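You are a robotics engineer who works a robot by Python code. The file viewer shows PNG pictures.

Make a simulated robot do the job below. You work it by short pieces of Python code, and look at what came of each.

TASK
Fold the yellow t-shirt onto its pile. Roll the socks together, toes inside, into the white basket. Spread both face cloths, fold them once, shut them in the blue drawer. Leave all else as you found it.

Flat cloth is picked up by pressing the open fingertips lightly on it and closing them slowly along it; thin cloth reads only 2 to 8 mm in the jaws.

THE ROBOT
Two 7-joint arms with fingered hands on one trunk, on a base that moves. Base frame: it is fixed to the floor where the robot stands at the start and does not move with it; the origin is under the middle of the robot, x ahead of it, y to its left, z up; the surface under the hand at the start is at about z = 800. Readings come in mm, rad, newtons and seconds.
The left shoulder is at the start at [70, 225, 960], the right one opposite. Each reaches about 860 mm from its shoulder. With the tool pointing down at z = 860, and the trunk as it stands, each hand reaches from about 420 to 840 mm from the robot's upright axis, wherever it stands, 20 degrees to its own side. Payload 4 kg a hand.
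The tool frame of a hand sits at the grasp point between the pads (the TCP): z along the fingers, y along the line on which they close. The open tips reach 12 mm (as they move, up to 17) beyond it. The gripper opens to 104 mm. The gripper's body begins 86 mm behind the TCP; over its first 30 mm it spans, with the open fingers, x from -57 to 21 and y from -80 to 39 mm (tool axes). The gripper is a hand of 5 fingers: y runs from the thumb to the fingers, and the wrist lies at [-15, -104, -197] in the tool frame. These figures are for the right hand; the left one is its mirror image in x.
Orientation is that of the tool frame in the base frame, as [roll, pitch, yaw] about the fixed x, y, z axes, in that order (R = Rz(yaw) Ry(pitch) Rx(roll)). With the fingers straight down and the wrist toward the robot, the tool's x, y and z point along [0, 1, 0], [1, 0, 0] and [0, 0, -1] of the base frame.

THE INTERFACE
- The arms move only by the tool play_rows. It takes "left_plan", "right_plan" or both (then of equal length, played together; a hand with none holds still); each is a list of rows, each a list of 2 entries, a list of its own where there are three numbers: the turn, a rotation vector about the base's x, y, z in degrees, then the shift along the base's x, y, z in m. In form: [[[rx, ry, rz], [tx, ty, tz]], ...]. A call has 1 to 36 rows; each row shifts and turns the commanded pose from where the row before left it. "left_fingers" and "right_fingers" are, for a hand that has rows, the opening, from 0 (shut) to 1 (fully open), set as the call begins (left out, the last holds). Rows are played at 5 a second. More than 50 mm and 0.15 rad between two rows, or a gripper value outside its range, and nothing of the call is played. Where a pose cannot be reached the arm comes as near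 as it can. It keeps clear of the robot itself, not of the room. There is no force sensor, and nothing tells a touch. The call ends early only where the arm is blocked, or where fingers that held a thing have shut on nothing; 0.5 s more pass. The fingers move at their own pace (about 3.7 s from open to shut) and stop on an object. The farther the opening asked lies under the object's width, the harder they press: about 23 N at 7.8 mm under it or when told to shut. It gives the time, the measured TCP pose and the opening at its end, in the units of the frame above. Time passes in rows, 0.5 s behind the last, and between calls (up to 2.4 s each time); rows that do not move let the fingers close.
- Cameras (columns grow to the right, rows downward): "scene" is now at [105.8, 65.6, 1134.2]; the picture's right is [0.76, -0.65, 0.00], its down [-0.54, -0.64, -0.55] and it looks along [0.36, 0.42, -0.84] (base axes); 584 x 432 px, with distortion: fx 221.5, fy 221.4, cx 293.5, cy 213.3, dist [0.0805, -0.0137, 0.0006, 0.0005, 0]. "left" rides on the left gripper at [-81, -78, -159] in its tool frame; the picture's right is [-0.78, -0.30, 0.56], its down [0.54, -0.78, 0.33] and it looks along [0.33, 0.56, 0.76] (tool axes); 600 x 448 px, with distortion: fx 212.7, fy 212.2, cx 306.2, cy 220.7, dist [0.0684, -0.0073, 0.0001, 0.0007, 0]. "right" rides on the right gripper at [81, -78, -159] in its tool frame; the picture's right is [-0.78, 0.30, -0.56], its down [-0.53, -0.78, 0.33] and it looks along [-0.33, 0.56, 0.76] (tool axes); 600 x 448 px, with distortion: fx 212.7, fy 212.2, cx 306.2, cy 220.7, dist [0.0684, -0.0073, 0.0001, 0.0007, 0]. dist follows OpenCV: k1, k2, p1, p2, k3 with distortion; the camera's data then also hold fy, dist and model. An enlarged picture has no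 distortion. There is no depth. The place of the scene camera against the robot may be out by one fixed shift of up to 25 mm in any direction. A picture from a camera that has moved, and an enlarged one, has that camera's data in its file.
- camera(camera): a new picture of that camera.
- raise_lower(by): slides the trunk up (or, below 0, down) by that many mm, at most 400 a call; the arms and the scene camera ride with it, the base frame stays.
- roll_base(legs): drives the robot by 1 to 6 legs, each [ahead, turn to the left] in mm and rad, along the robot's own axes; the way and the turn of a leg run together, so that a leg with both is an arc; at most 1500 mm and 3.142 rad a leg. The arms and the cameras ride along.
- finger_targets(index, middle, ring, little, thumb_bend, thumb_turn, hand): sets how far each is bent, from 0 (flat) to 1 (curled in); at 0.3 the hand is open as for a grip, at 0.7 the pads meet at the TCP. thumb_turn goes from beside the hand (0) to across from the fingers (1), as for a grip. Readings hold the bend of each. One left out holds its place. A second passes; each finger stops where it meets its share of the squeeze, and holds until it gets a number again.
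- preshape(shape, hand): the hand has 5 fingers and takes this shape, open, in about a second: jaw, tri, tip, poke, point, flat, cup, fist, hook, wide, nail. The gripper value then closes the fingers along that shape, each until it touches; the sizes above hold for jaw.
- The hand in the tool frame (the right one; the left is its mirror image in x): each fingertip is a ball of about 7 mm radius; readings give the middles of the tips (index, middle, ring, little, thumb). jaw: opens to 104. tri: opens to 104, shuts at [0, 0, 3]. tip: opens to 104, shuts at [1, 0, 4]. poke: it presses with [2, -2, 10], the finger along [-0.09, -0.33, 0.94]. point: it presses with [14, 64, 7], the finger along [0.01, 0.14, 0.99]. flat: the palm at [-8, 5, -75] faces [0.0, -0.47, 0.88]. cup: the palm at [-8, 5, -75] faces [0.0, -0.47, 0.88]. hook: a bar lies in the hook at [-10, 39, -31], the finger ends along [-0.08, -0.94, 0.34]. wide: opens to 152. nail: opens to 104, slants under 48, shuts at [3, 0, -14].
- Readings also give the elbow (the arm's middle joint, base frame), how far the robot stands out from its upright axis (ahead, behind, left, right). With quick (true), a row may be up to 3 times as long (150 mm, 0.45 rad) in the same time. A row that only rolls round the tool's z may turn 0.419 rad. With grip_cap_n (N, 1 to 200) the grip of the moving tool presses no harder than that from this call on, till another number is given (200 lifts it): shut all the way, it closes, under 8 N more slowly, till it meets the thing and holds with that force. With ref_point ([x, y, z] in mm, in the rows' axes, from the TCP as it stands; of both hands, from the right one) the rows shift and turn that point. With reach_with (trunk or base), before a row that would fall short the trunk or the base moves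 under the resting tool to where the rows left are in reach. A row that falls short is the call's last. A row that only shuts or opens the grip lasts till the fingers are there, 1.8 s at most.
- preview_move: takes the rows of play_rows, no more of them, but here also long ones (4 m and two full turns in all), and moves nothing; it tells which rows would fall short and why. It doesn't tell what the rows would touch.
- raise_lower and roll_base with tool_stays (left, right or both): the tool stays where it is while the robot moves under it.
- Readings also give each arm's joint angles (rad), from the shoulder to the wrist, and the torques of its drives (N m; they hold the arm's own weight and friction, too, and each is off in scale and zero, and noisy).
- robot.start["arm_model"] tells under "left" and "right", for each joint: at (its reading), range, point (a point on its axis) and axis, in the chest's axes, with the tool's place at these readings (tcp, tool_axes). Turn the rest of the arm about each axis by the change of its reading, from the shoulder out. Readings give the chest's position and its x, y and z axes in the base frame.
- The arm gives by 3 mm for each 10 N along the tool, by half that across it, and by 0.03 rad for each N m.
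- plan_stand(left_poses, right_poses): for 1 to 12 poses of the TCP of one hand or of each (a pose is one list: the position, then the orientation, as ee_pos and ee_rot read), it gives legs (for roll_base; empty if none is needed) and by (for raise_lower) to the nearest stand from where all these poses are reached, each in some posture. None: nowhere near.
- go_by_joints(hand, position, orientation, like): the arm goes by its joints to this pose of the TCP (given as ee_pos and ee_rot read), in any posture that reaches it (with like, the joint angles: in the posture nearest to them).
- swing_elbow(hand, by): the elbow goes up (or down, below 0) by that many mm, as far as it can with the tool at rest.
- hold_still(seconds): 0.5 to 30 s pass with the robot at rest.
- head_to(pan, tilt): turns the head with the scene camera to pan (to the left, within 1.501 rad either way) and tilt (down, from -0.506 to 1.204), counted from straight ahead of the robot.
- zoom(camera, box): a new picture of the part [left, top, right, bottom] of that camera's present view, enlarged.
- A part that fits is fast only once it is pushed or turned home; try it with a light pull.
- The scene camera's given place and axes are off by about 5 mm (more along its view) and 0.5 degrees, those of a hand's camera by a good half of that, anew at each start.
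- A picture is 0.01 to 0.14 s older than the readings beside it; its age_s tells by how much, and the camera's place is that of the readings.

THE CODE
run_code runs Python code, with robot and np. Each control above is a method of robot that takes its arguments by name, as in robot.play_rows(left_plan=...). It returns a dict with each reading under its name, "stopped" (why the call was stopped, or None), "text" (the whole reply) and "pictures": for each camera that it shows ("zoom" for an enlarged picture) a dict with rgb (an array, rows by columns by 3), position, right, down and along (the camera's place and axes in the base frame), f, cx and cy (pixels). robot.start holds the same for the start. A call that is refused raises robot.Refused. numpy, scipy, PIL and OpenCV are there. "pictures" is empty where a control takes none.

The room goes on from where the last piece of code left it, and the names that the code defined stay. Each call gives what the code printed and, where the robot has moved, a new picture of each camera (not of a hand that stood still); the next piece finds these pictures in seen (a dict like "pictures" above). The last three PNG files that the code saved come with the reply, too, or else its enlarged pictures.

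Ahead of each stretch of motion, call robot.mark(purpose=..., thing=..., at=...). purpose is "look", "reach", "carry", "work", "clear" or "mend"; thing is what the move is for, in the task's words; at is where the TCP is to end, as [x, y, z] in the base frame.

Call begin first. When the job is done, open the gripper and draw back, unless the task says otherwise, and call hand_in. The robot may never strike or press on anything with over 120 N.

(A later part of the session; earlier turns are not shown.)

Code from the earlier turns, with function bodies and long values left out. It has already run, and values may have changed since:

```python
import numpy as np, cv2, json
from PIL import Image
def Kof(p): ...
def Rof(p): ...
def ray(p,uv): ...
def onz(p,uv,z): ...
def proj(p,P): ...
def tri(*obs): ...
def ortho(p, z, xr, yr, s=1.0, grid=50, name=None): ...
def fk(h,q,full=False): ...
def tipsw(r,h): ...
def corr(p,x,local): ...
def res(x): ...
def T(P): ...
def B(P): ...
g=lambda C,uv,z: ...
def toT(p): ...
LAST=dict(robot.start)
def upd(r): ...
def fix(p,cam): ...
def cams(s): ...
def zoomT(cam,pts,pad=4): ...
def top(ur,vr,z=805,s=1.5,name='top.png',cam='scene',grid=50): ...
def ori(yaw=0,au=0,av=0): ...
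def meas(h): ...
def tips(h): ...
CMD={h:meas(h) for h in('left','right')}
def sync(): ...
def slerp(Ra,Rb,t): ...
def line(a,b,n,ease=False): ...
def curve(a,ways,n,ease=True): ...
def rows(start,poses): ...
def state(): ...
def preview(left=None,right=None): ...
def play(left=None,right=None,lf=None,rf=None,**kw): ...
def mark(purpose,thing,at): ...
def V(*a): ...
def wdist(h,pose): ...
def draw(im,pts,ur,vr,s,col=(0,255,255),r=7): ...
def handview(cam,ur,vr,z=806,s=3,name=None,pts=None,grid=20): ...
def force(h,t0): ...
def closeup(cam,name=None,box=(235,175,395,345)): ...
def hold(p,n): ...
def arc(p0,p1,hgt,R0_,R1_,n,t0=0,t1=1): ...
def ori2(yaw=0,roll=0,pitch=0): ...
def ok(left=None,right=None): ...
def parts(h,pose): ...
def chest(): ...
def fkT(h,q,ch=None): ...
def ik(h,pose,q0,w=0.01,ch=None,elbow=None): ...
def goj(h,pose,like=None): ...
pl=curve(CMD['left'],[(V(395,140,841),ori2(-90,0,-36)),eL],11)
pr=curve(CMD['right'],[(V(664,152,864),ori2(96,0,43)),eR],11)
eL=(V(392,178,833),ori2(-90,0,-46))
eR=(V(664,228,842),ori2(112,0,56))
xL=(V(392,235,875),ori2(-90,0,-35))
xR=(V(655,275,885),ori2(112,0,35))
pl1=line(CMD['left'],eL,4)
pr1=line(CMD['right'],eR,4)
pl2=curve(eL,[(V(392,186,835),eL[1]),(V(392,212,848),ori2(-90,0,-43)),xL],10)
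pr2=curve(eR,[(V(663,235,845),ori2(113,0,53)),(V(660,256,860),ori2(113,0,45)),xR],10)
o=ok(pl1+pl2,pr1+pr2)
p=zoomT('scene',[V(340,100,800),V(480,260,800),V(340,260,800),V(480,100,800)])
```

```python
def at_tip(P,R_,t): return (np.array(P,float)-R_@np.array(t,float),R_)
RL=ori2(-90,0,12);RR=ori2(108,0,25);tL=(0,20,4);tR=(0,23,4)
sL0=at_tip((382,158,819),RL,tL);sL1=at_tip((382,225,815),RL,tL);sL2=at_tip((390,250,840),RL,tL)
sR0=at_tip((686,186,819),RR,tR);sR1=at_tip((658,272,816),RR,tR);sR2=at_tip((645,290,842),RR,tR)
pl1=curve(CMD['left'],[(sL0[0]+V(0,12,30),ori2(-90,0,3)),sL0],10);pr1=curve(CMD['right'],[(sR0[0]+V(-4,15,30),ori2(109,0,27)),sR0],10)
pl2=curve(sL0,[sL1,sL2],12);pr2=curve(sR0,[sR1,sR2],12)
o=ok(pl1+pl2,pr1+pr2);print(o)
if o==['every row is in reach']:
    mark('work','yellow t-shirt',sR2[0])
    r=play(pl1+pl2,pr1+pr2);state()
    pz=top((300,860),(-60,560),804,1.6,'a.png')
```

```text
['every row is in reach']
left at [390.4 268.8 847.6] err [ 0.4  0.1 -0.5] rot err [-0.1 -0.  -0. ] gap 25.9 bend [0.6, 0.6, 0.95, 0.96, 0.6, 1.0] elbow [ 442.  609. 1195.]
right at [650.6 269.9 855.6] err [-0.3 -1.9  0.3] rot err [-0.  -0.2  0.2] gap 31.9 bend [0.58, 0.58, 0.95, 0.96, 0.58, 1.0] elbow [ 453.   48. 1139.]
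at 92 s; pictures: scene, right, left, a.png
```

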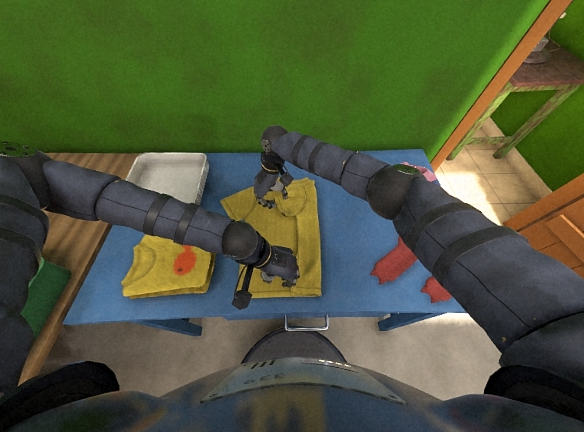

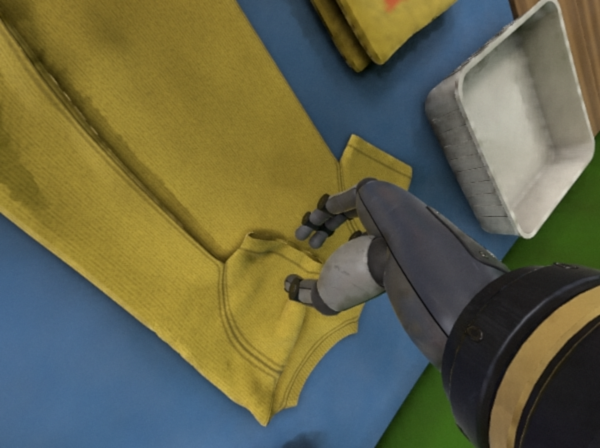

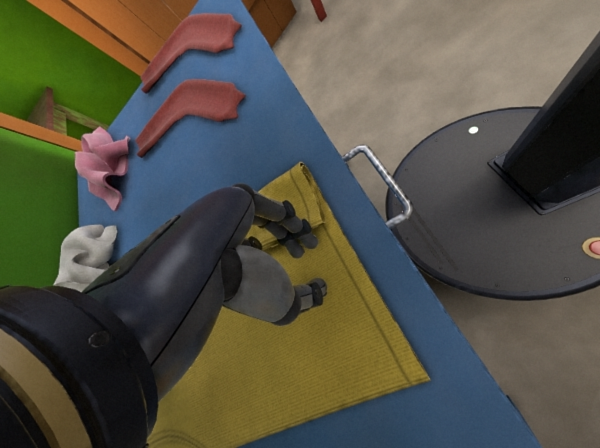

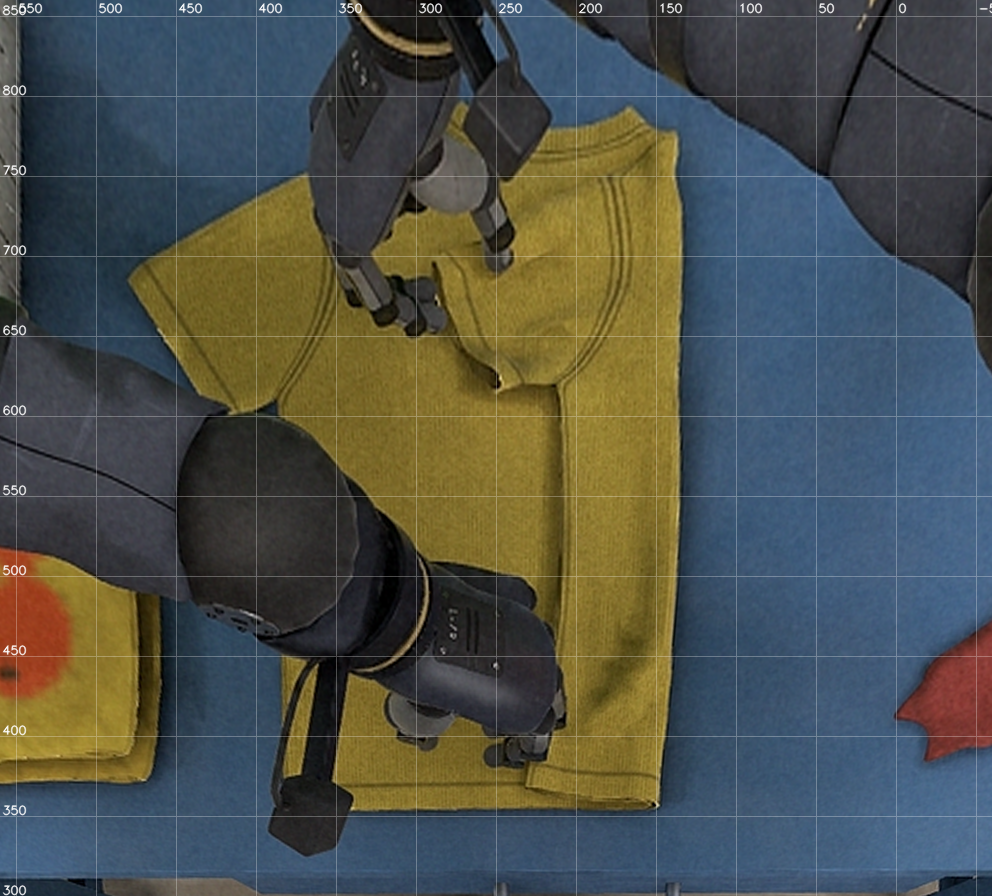

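```python
hL=(V(653,431,838),ori(-57.5));hR=(V(392,362,838),ori(90))
pl=curve(CMD['left'],[(V(440,400,885),ori(-82)),(V(590,445,880),ori(-64)),hL],20)
pr=curve(CMD['right'],[(V(600,215,885),ori2(103,0,12)),(V(440,250,880),ori(92)),hR],20)
o=ok(pl,pr);print(o)
print([int(np.linalg.norm(a[0]-b[0])) for a,b in zip(pl,pr)])
if o==['every row is in reach']:
    mark('reach','yellow t-shirt',hL[0])
    r=play(pl,pr,lf=.24,rf=.22);state()
    handview('right',(310,480),(270,440),z=804);handview('left',(570,740),(340,510),z=804)
```

```text
['every row is in reach']
[255, 250, 246, 243, 239, 230, 218, 205, 193, 188, 191, 203, 217, 230, 239, 247, 253, 259, 265, 269]
left at [653.1 431.  837.5] err [ 0.1 -0.  -0.5] rot err [-0.3  0.4 -0. ] gap 25.9 bend [0.6, 0.6, 0.95, 0.96, 0.6, 1.0] elbow [ 393.  677. 1199.]
right at [392.3 361.  838.4] err [ 0.3 -1.   0.4] rot err [ 0.2  0.2 -0. ] gap 22.3 bend [0.61, 0.61, 0.95, 0.96, 0.62, 1.0] elbow [ 373.  -53. 1023.]
at 97 s; pictures: scene, right, left, right.png, left.png
```

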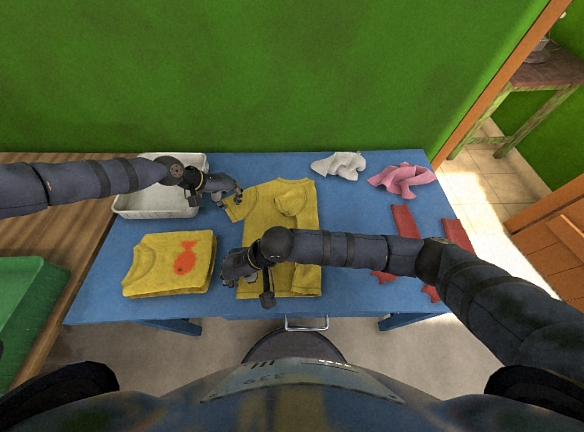

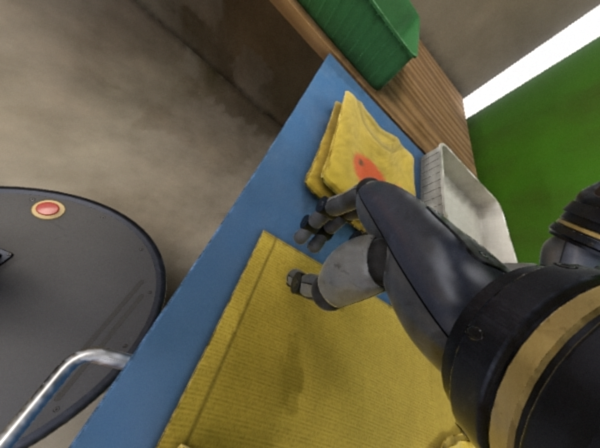

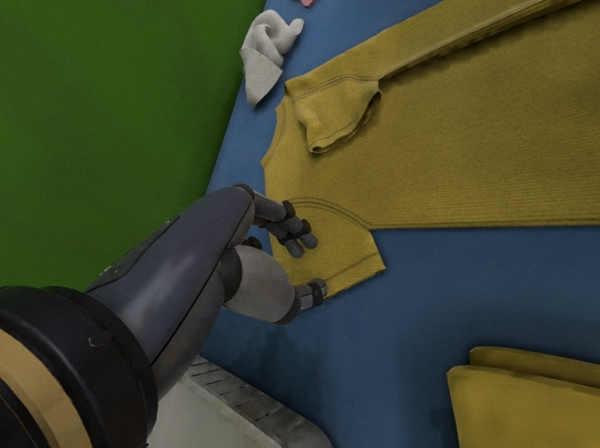

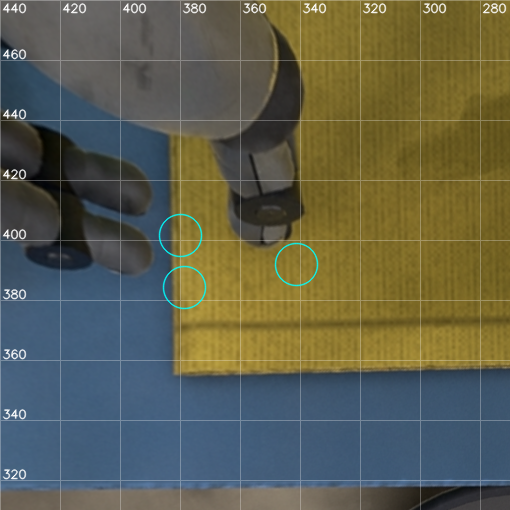

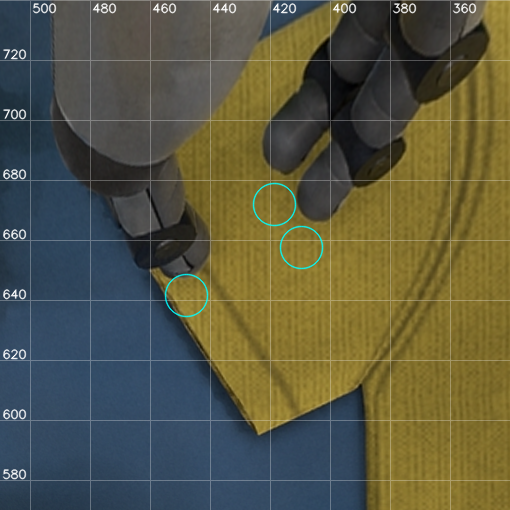

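```python
gL=(V(653,431,811.5),ori(-57.5));gR=(V(392,362,811.5),ori(90))
mark('reach','yellow t-shirt',gL[0])
r=play(line(CMD['left'],gL,5,True),line(CMD['right'],gR,5,True));state()
gL2=(gL[0]+V(6,-10,0),gL[1]);gR2=(gR[0]+V(0,-10,0),gR[1])
mL=(V(660,350,860),ori2(-78,0,20));mR=(V(392,326,834),ori2(90,0,-18))
eL=(V(658,212,846),ori2(-116,0,52));eR=(V(390,272,834),ori2(90,0,-46))
pl=curve(gL2,[(V(659,405,835),ori2(-62,0,5)),mL,(V(659,280,866),ori2(-98,0,40)),eL],20)
pr=curve(gR2,[(V(392,346,824),ori2(90,0,-6)),mR,(V(391,302,841),ori2(90,0,-36)),eR],20)
mark('work','yellow t-shirt',eL[0])
r=play(line(gL,gL2,5)+hold(gL2,2),line(gR,gR2,4)+hold(gR2,3),lf=0,rf=0)
o=ok(pl,pr);print(o)
r=play(pl[:7],pr[:7]);state()
closeup('left',box=(200,160,420,380));closeup('right',box=(200,160,420,380));pz=top((300,860),(-60,560),804,1.6,'a.png')
```

```text
left at [653.9 430.7 813.6] err [ 0.9 -0.3  2.1] rot err [-0.3  0.1 -0. ] gap 26.1 bend [0.6, 0.61, 0.95, 0.96, 0.6, 1.0] elbow [ 394.  670. 1181.]
right at [391.3 361.2 813.6] err [-0.7 -0.8  2.1] rot err [ 0.3  0.1 -0. ] gap 22.5 bend [0.61, 0.61, 0.95, 0.96, 0.62, 1.0] elbow [ 365.  -52. 1015.]
['every row is in reach']
left at [660.8 359.7 857.9] err [ 0.9  0.  -0.1] rot err [-0.2  0.1  0. ] gap 0.0 bend [0.72, 0.69, 1.0, 1.0, 0.7, 1.0] elbow [ 459.  586. 1224.]
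right at [392.1 330.6 832.5] err [ 0.1 -1.2  0.6] rot err [-0.1  0.4  0.1] gap 0.0 bend [0.71, 0.71, 1.0, 1.0, 0.7, 1.0] elbow [ 343. -123. 1022.]
at 102 s; pictures: scene, right, left, left.png, right.png, a.png
```

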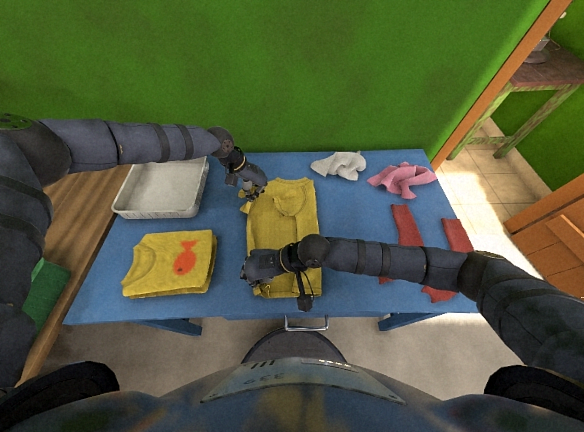

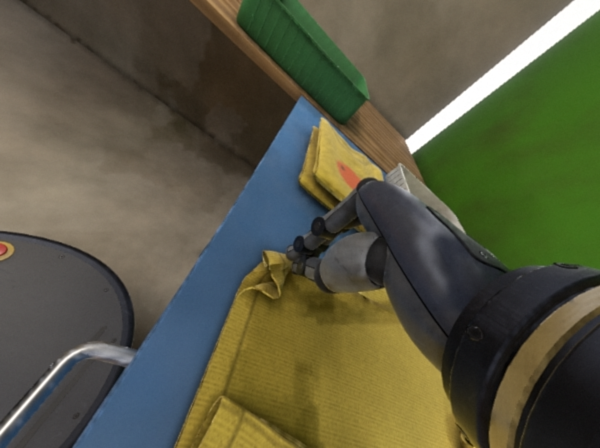

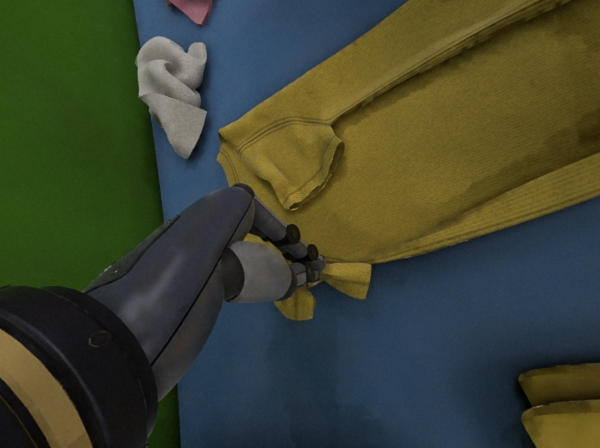

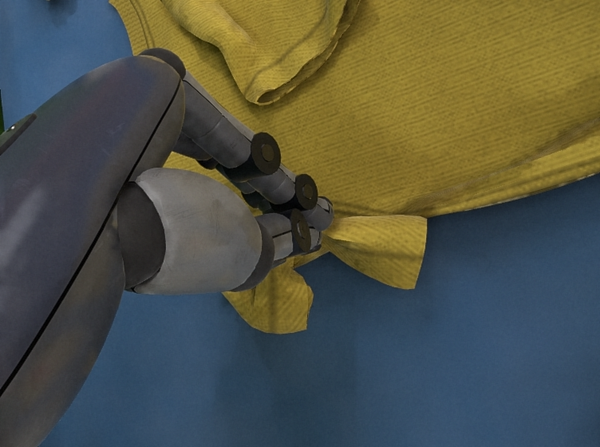

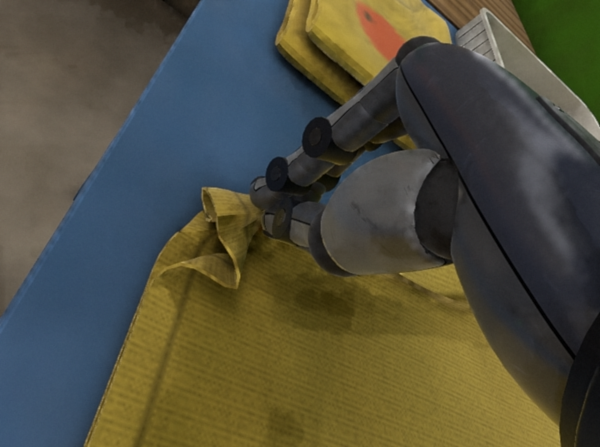

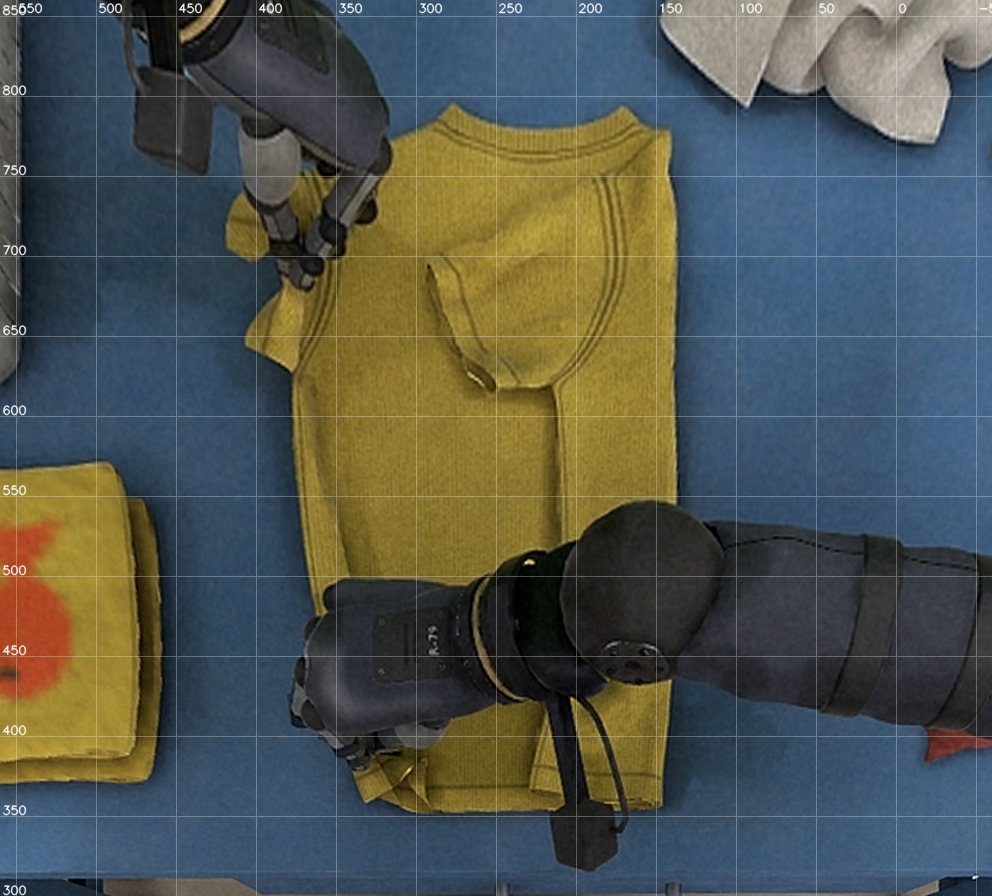

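```python
eL=(V(658,232,850),ori2(-114,0,52));eR=(V(386,280,838),ori2(90,0,-45))
pl=curve(CMD['left'],[(V(659,290,868),ori2(-97,0,39)),eL],12);pr=curve(CMD['right'],[(V(389,305,843),ori2(90,0,-35)),eR],12)
o=ok(pl,pr);print(o)
if o==['every row is in reach']:
    r=play(pl,pr);state()
    closeup('right',box=(200,160,420,380));pz=top((300,860),(-60,560),804,1.6,'a.png')
```

```text
['every row is in reach']
left at [658.4 232.  850.3] err [0.4 0.  0.3] rot err [ 0.1 -0.1 -0. ] gap 0.0 bend [0.72, 0.69, 1.0, 1.0, 0.7, 1.0] elbow [ 473.  374. 1183.]
right at [386.2 277.9 838.9] err [ 0.2 -2.1  0.9] rot err [ 0.1 -0.1  0. ] gap 0.0 bend [0.71, 0.71, 1.0, 1.0, 0.7, 1.0] elbow [ 230. -179.  994.]
at 105 s; pictures: scene, right, left, right.png, a.png
```

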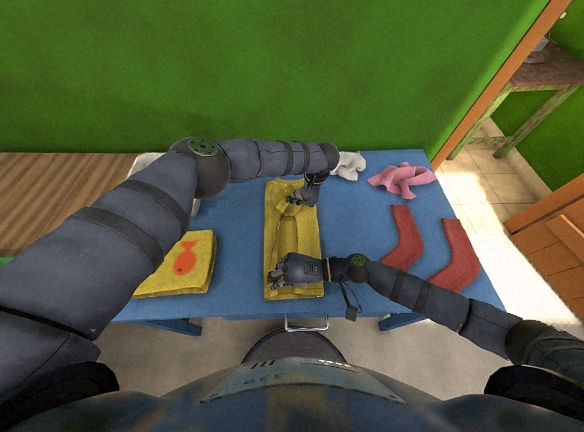

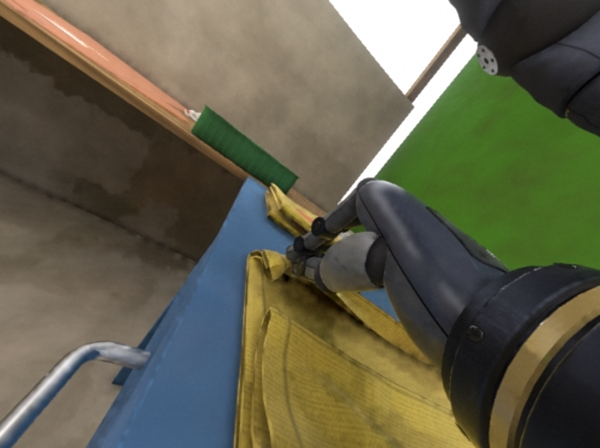

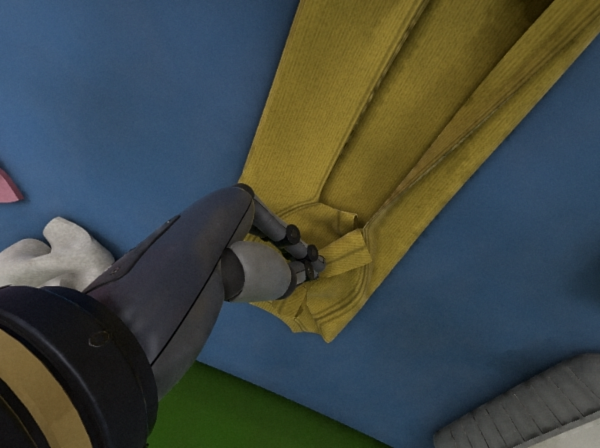

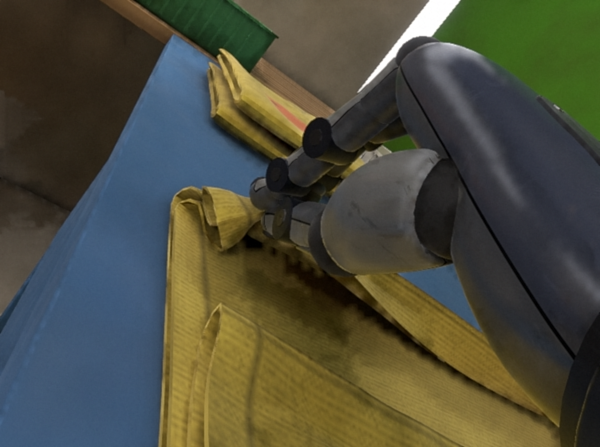

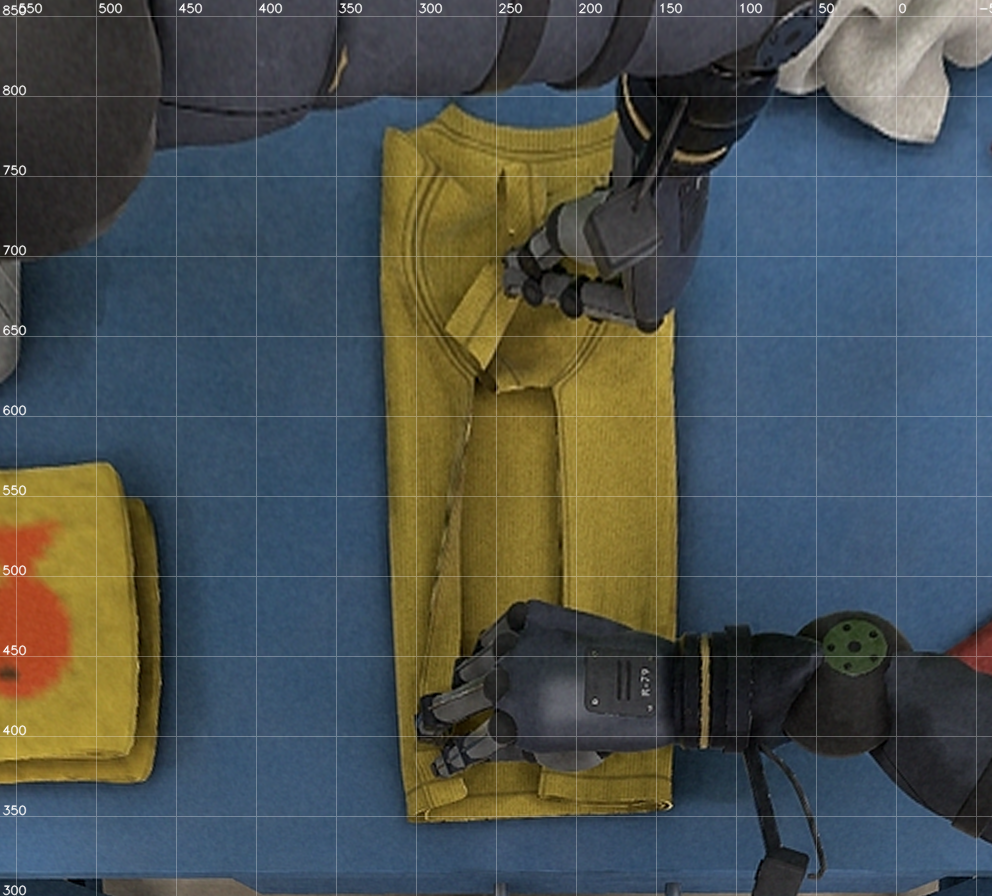

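```python
eL=(V(660,212,846),ori2(-118,0,52));eR=(V(389,280,834),ori2(90,0,-46))
xL=(V(652,175,885),ori2(-120,0,30));xR=(V(392,225,875),ori2(90,0,-25))
pl1=line(CMD['left'],eL,4);pr1=line(CMD['right'],eR,4)
pl2=curve(eL,[(V(659,206,849),ori2(-119,0,50)),(V(656,190,863),ori2(-120,0,42)),xL],10);pr2=curve(eR,[(V(389,273,836),eR[1]),(V(390,248,850),ori2(90,0,-40)),xR],10)
o=ok(pl1+pl2,pr1+pr2);print(o)
if o==['every row is in reach']:
    r=play(pl1,pr1)
    mark('clear','yellow t-shirt',xL[0])
    r=play(hold(eL,2)+pl2,hold(eR,2)+pr2,lf=.26,rf=.24);state()
    closeup('right',box=(170,160,420,400));closeup('left',box=(200,140,460,400));pz=top((300,860),(-60,560),804,1.6,'a.png')
```

```text
['every row is in reach']
left at [652.2 175.  885.1] err [0.2 0.  0.1] rot err [-0.1  0.2 -0. ] gap 26.6 bend [0.59, 0.59, 0.95, 0.96, 0.6, 1.0] elbow [ 472.  401. 1164.]
right at [392.6 222.8 875.2] err [ 0.6 -2.2  0.2] rot err [ 0.4  0.3 -0.2] gap 24.0 bend [0.6, 0.6, 0.95, 0.96, 0.61, 1.0] elbow [ 309. -238. 1095.]
at 112 s; pictures: scene, right, left, right.png, left.png, a.png
```

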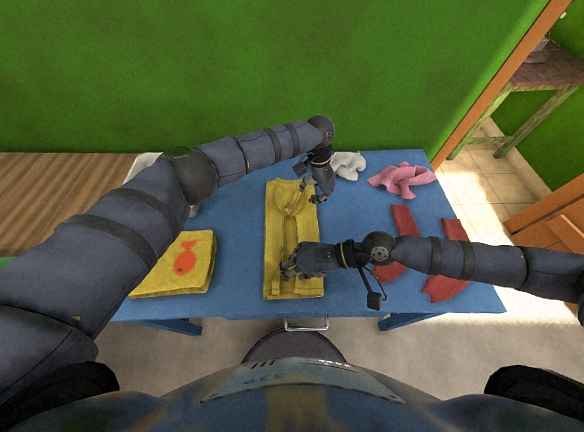

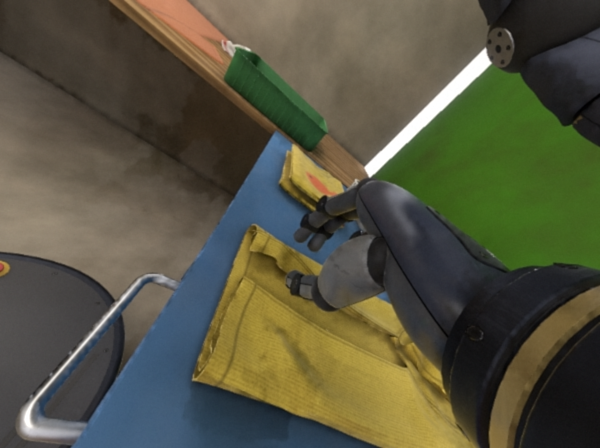

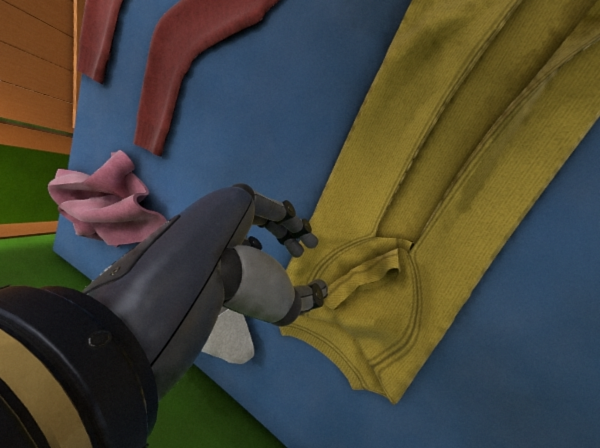

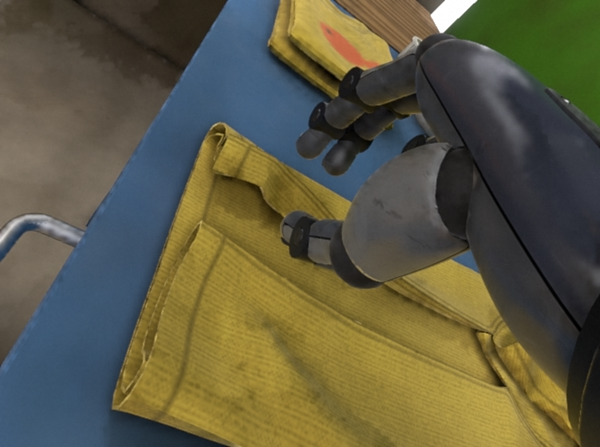

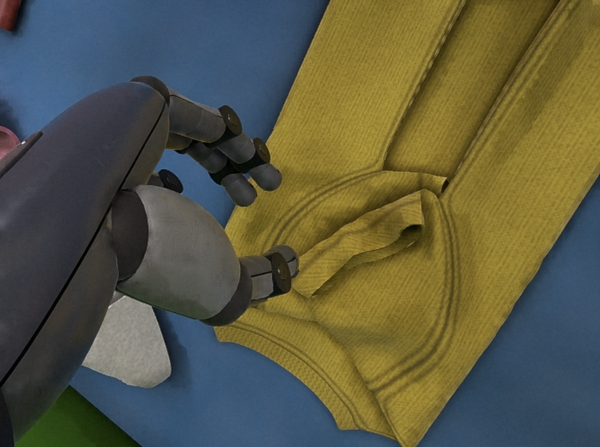

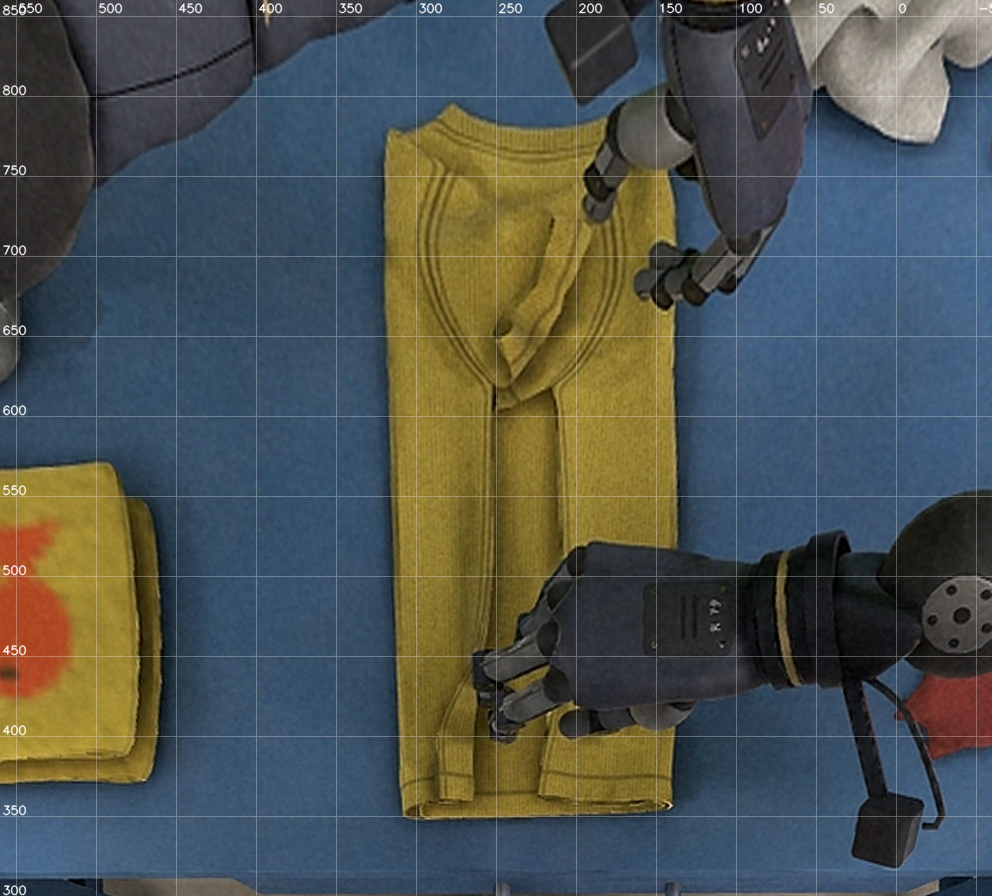

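```python
RR=ori2(90,0,12);RL=ori2(-112,0,25);tR=(0,19,4);tL=(0,20,4)
sR0=at_tip((378,300,822),RR,tR);sR1=at_tip((378,243,816),RR,tR);sR2=at_tip((386,222,842),RR,tR)
sL0=at_tip((694,255,824),RL,tL);sL1=at_tip((658,170,820),RL,tL);sL2=at_tip((648,152,848),RL,tL)
pl1=curve(CMD['left'],[(sL0[0]+V(-4,-15,30),ori2(-113,0,27)),sL0],10);pr1=curve(CMD['right'],[(sR0[0]+V(0,-10,30),ori2(90,0,3)),sR0],10)
pl2=curve(sL0,[sL1,sL2],12);pr2=curve(sR0,[sR1,sR2],12)
o=ok(pl1+pl2,pr1+pr2);print(o)
if o==['every row is in reach']:
    mark('work','yellow t-shirt',sL2[0])
    r=play(pl1+pl2,pr1+pr2);state()
    pz=top((300,860),(-60,560),804,1.6,'a.png')
```

```text
['every row is in reach']
left at [654.1 167.  859.9] err [-0.  -0.2 -0.2] rot err [ 0.  -0.1  0.1] gap 26.6 bend [0.59, 0.59, 0.95, 0.96, 0.6, 1.0] elbow [ 465.  395. 1147.]
right at [385.9 202.5 850. ] err [-0.1 -1.8  0.1] rot err [-0.   0.1 -0.3] gap 24.0 bend [0.6, 0.6, 0.95, 0.96, 0.61, 1.0] elbow [ 378. -167. 1091.]
at 117 s; pictures: scene, right, left, a.png
```

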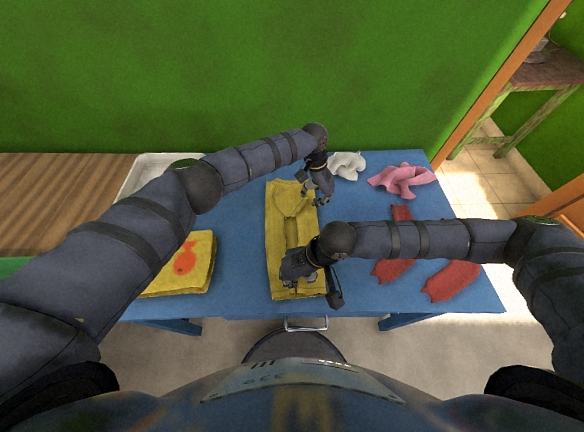

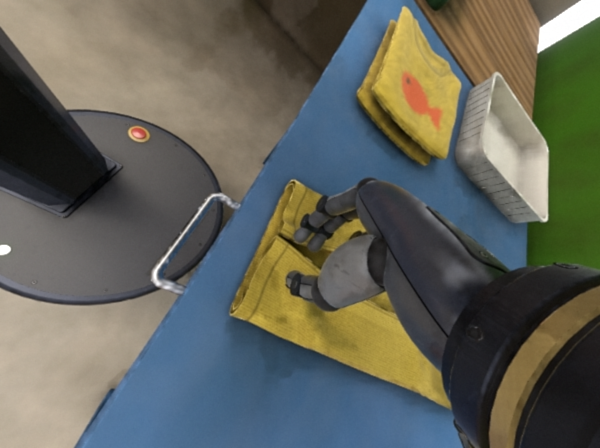

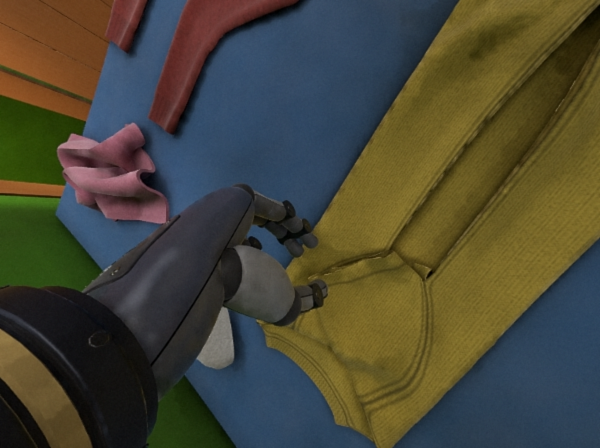

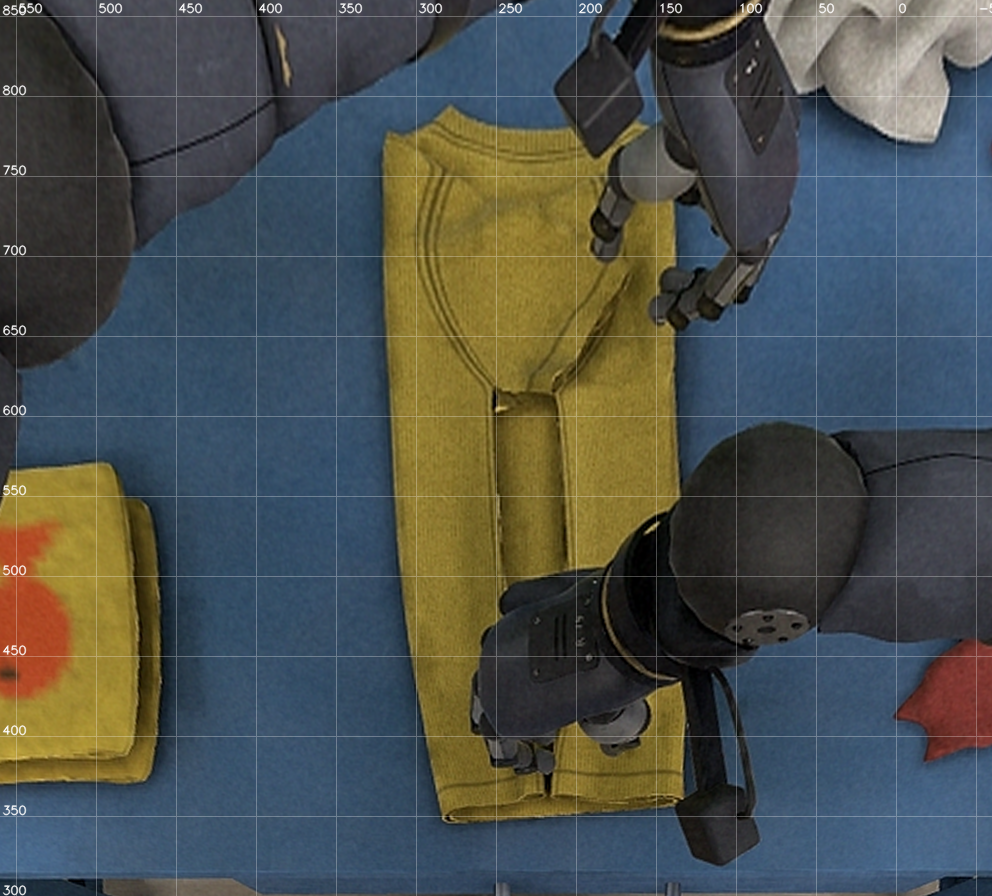

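```python
OL=ori2(-12,10,3);OR=ori2(12,-10,3)
hL=(V(756,299,840),OL);hR=(V(756,161,840),OR)
pl=curve(CMD['left'],[(V(700,290,885),ori2(-65,5,10)),hL],20)
pr=curve(CMD['right'],[(V(450,140,885),ori2(75,0,8)),(V(660,130,880),ori2(35,-6,4)),hR],20)
o=ok(pl,pr);print(o,parts('left',hL),parts('right',hR))
if o==['every row is in reach']:
    mark('reach','yellow t-shirt',hR[0])
    r=play(pl,pr,lf=.31,rf=.31);state()
    handview('right',(670,830),(90,250),z=805);handview('left',(670,830),(210,370),z=805)
```

```text
['every row is in reach'] {'cam': array([ 678.,  262., 1014.]), 'wrist': array([ 646.,  380., 1082.])} {'cam': array([ 678.,  198., 1014.]), 'wrist': array([ 646.,   80., 1082.])}
left at [756.3 299.6 839.6] err [ 0.3  0.6 -0.4] rot err [-0.   0.3 -0. ] gap 30.1 bend [0.58, 0.58, 0.95, 0.96, 0.58, 1.0] elbow [ 438.  553. 1111.]
right at [755.8 160.3 840. ] err [-0.2 -0.7  0. ] rot err [ 0.3  0.1 -0. ] gap 30.1 bend [0.57, 0.57, 0.95, 0.96, 0.58, 1.0] elbow [ 425.  -84. 1100.]
at 121 s; pictures: scene, right, left, right.png, left.png
```

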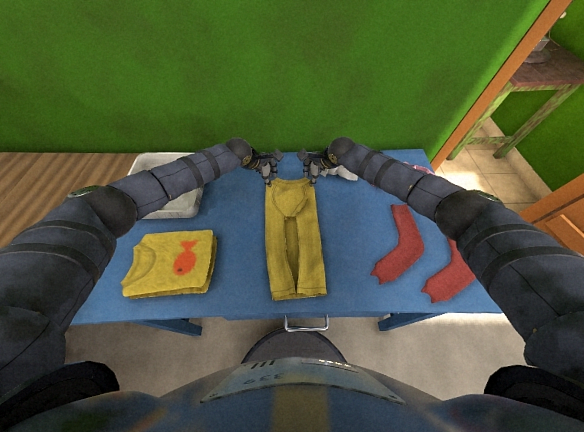

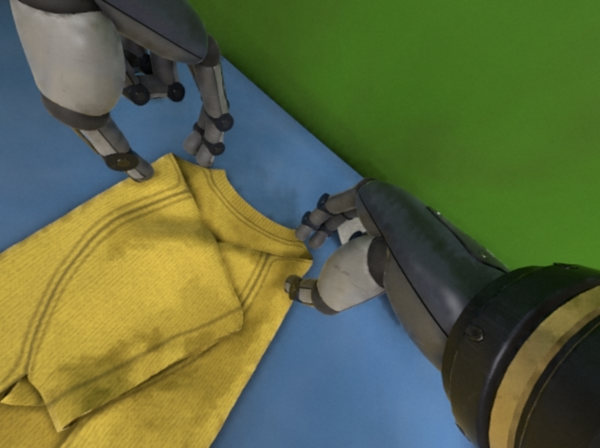

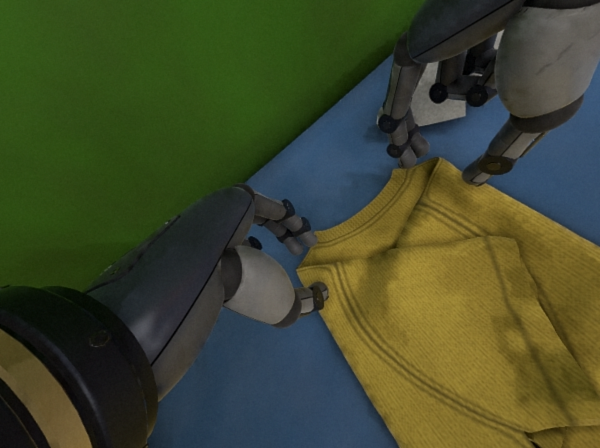

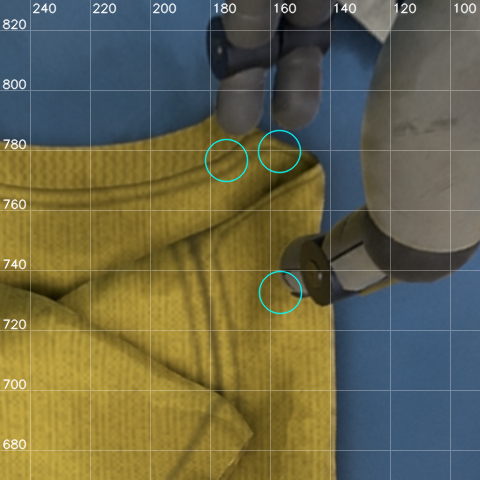

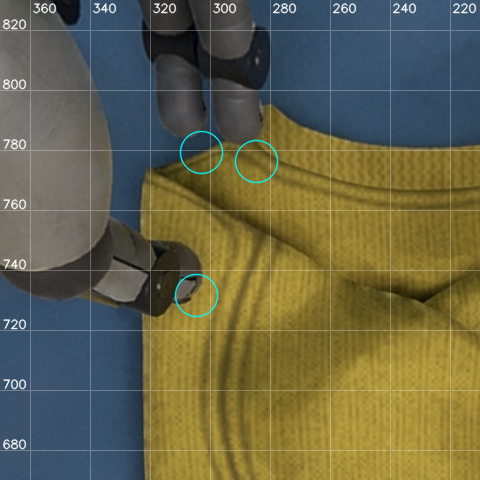

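```python
gL=(V(753,298,812.5),OL);gR=(V(754,162,812.5),OR)
mark('reach','yellow t-shirt',gR[0])
r=play(line(CMD['left'],gL,5,True),line(CMD['right'],gR,5,True));state()
gL2=(gL[0]+V(-12,2,0),gL[1]);gR2=(gR[0]+V(-12,-2,0),gR[1])
mark('work','yellow t-shirt',V(640,160,905))
r=play(line(gL,gL2,5)+hold(gL2,3),line(gR,gR2,5)+hold(gR2,3),lf=0,rf=0);state()
mL=(V(650,300,900),ori2(-16,10,-18));mR=(V(650,160,900),ori2(16,-10,-18))
pl=curve(gL2,[(V(722,300,850),ori2(-13,10,-4)),mL],10);pr=curve(gR2,[(V(722,160,850),ori2(13,-10,-4)),mR],10)
o=ok(pl,pr);print(o)
r=play(pl,pr);state()
pz=top((300,860),(-60,560),804,1.6,'a.png')
```

```text
left at [753.7 298.3 814.7] err [0.7 0.3 2.2] rot err [ 0.  -0.3 -0.2] gap 30.8 bend [0.58, 0.58, 0.95, 0.96, 0.58, 1.0] elbow [ 433.  545. 1099.]
right at [754.1 161.  815.1] err [ 0.1 -1.   2.6] rot err [ 0.3 -0.3  0.1] gap 30.6 bend [0.57, 0.58, 0.95, 0.96, 0.58, 1.0] elbow [ 422.  -75. 1089.]
left at [740.6 298.6 815.4] err [-0.4 -1.4  2.9] rot err [-0.1 -0.2 -0.2] gap 0.0 bend [0.7, 0.7, 0.97, 0.99, 0.7, 1.0] elbow [ 428.  556. 1097.]
right at [742.1 159.3 815.6] err [ 0.1 -0.7  3.1] rot err [ 0.4 -0.1 -0. ] gap 0.0 bend [0.7, 0.71, 0.96, 0.97, 0.7, 1.0] elbow [ 417.  -87. 1086.]
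['every row is in reach']
left at [650.  300.4 900.2] err [0.  0.4 0.2] rot err [-0.3 -0.1  0.1] gap 0.0 bend [0.71, 0.7, 1.0, 1.0, 0.7, 1.0] elbow [ 351.  656. 1085.]
right at [650.  158.2 900.2] err [ 0.  -1.8  0.2] rot err [ 0.2  0.3 -0.1] gap 0.0 bend [0.7, 0.71, 1.0, 1.0, 0.7, 1.0] elbow [ 338. -189. 1065.]
at 127 s; pictures: scene, right, left, a.png
```

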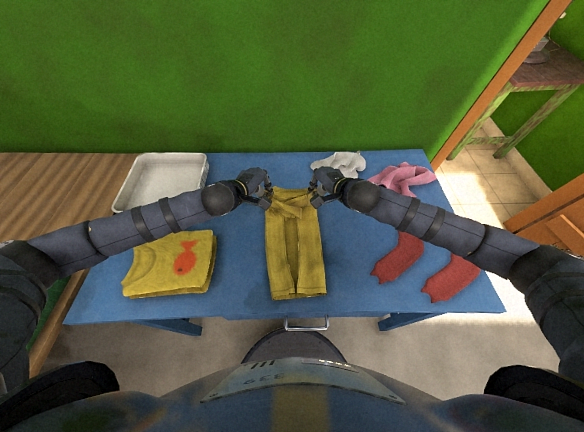

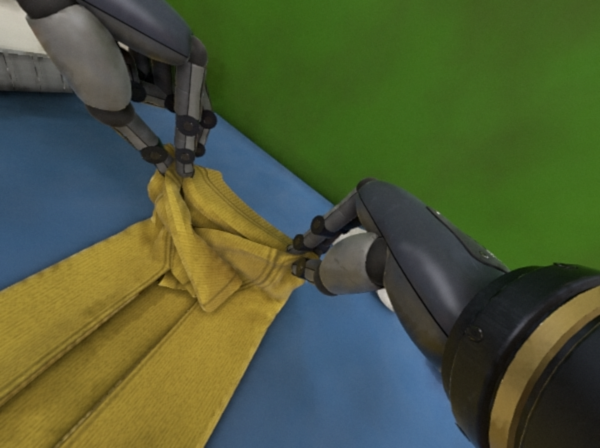

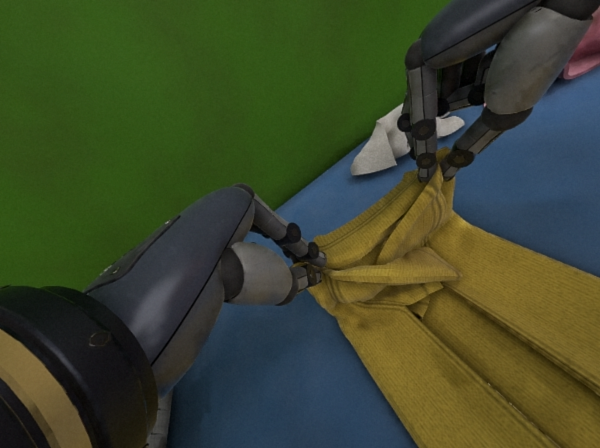

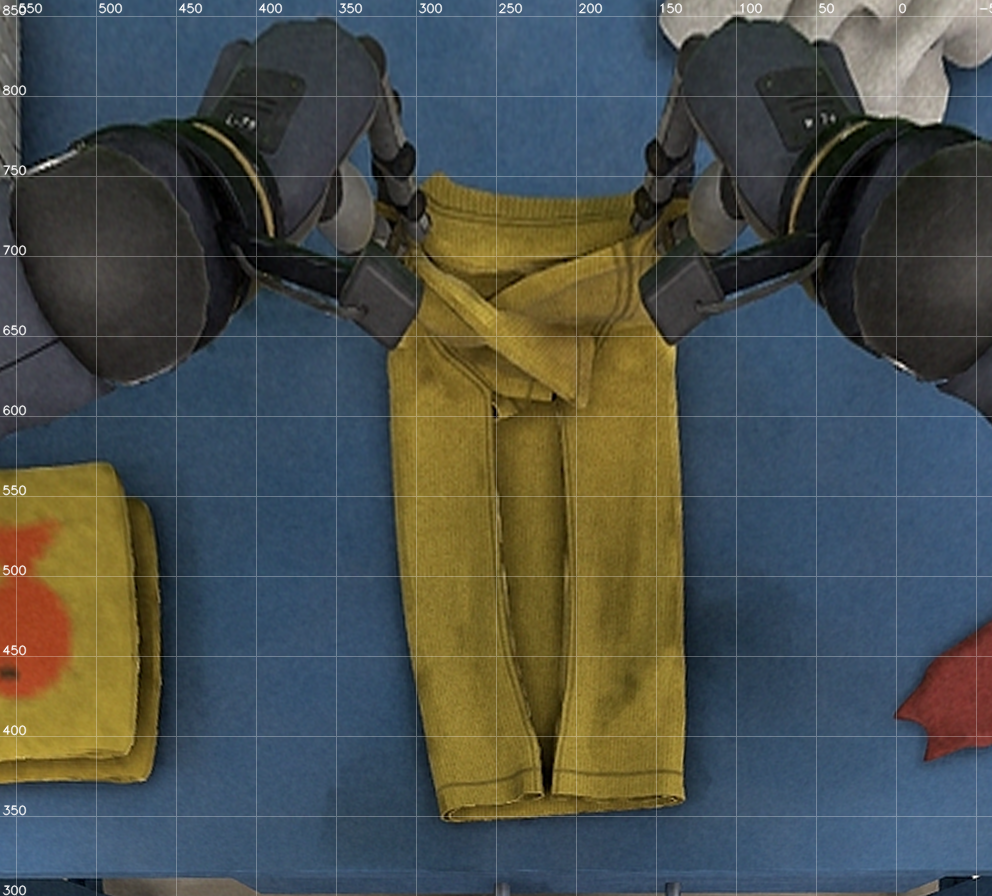

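```python
mL=(V(598,298,948),ori2(-19,10,-32));mR=(V(598,158,948),ori2(19,-10,-32))
mark('work','yellow t-shirt',V(468,158,948))
pl=line(CMD['left'],mL,6);pr=line(CMD['right'],mR,6);o=ok(pl,pr);print(o)
r=play(pl,pr)
r=upd(robot.roll_base(legs=[[-130,0]]));sync();state();print(T(LAST['robot x, y, heading'][:2]+[0]),LAST['robot x, y, heading'])
pz=top((300,860),(-60,560),804,1.6,'a.png')
```

```text
['every row is in reach']
left at [465.2 301.7 949.2] err [0. 0. 0.] rot err [0. 0. 0.] gap 0.0 bend [0.71, 0.7, 1.0, 1.0, 0.7, 1.0] elbow [ 166.  688. 1073.]
right at [465.5 159.9 949.3] err [0. 0. 0.] rot err [0. 0. 0.] gap 0.0 bend [0.7, 0.71, 1.0, 1.0, 0.7, 1.0] elbow [ 149. -219. 1053.]
[-44.02690417 230.56238138   0.        ] [-131.7, 194.3, 0.379]
at 131 s; pictures: scene, right, left, a.png
```

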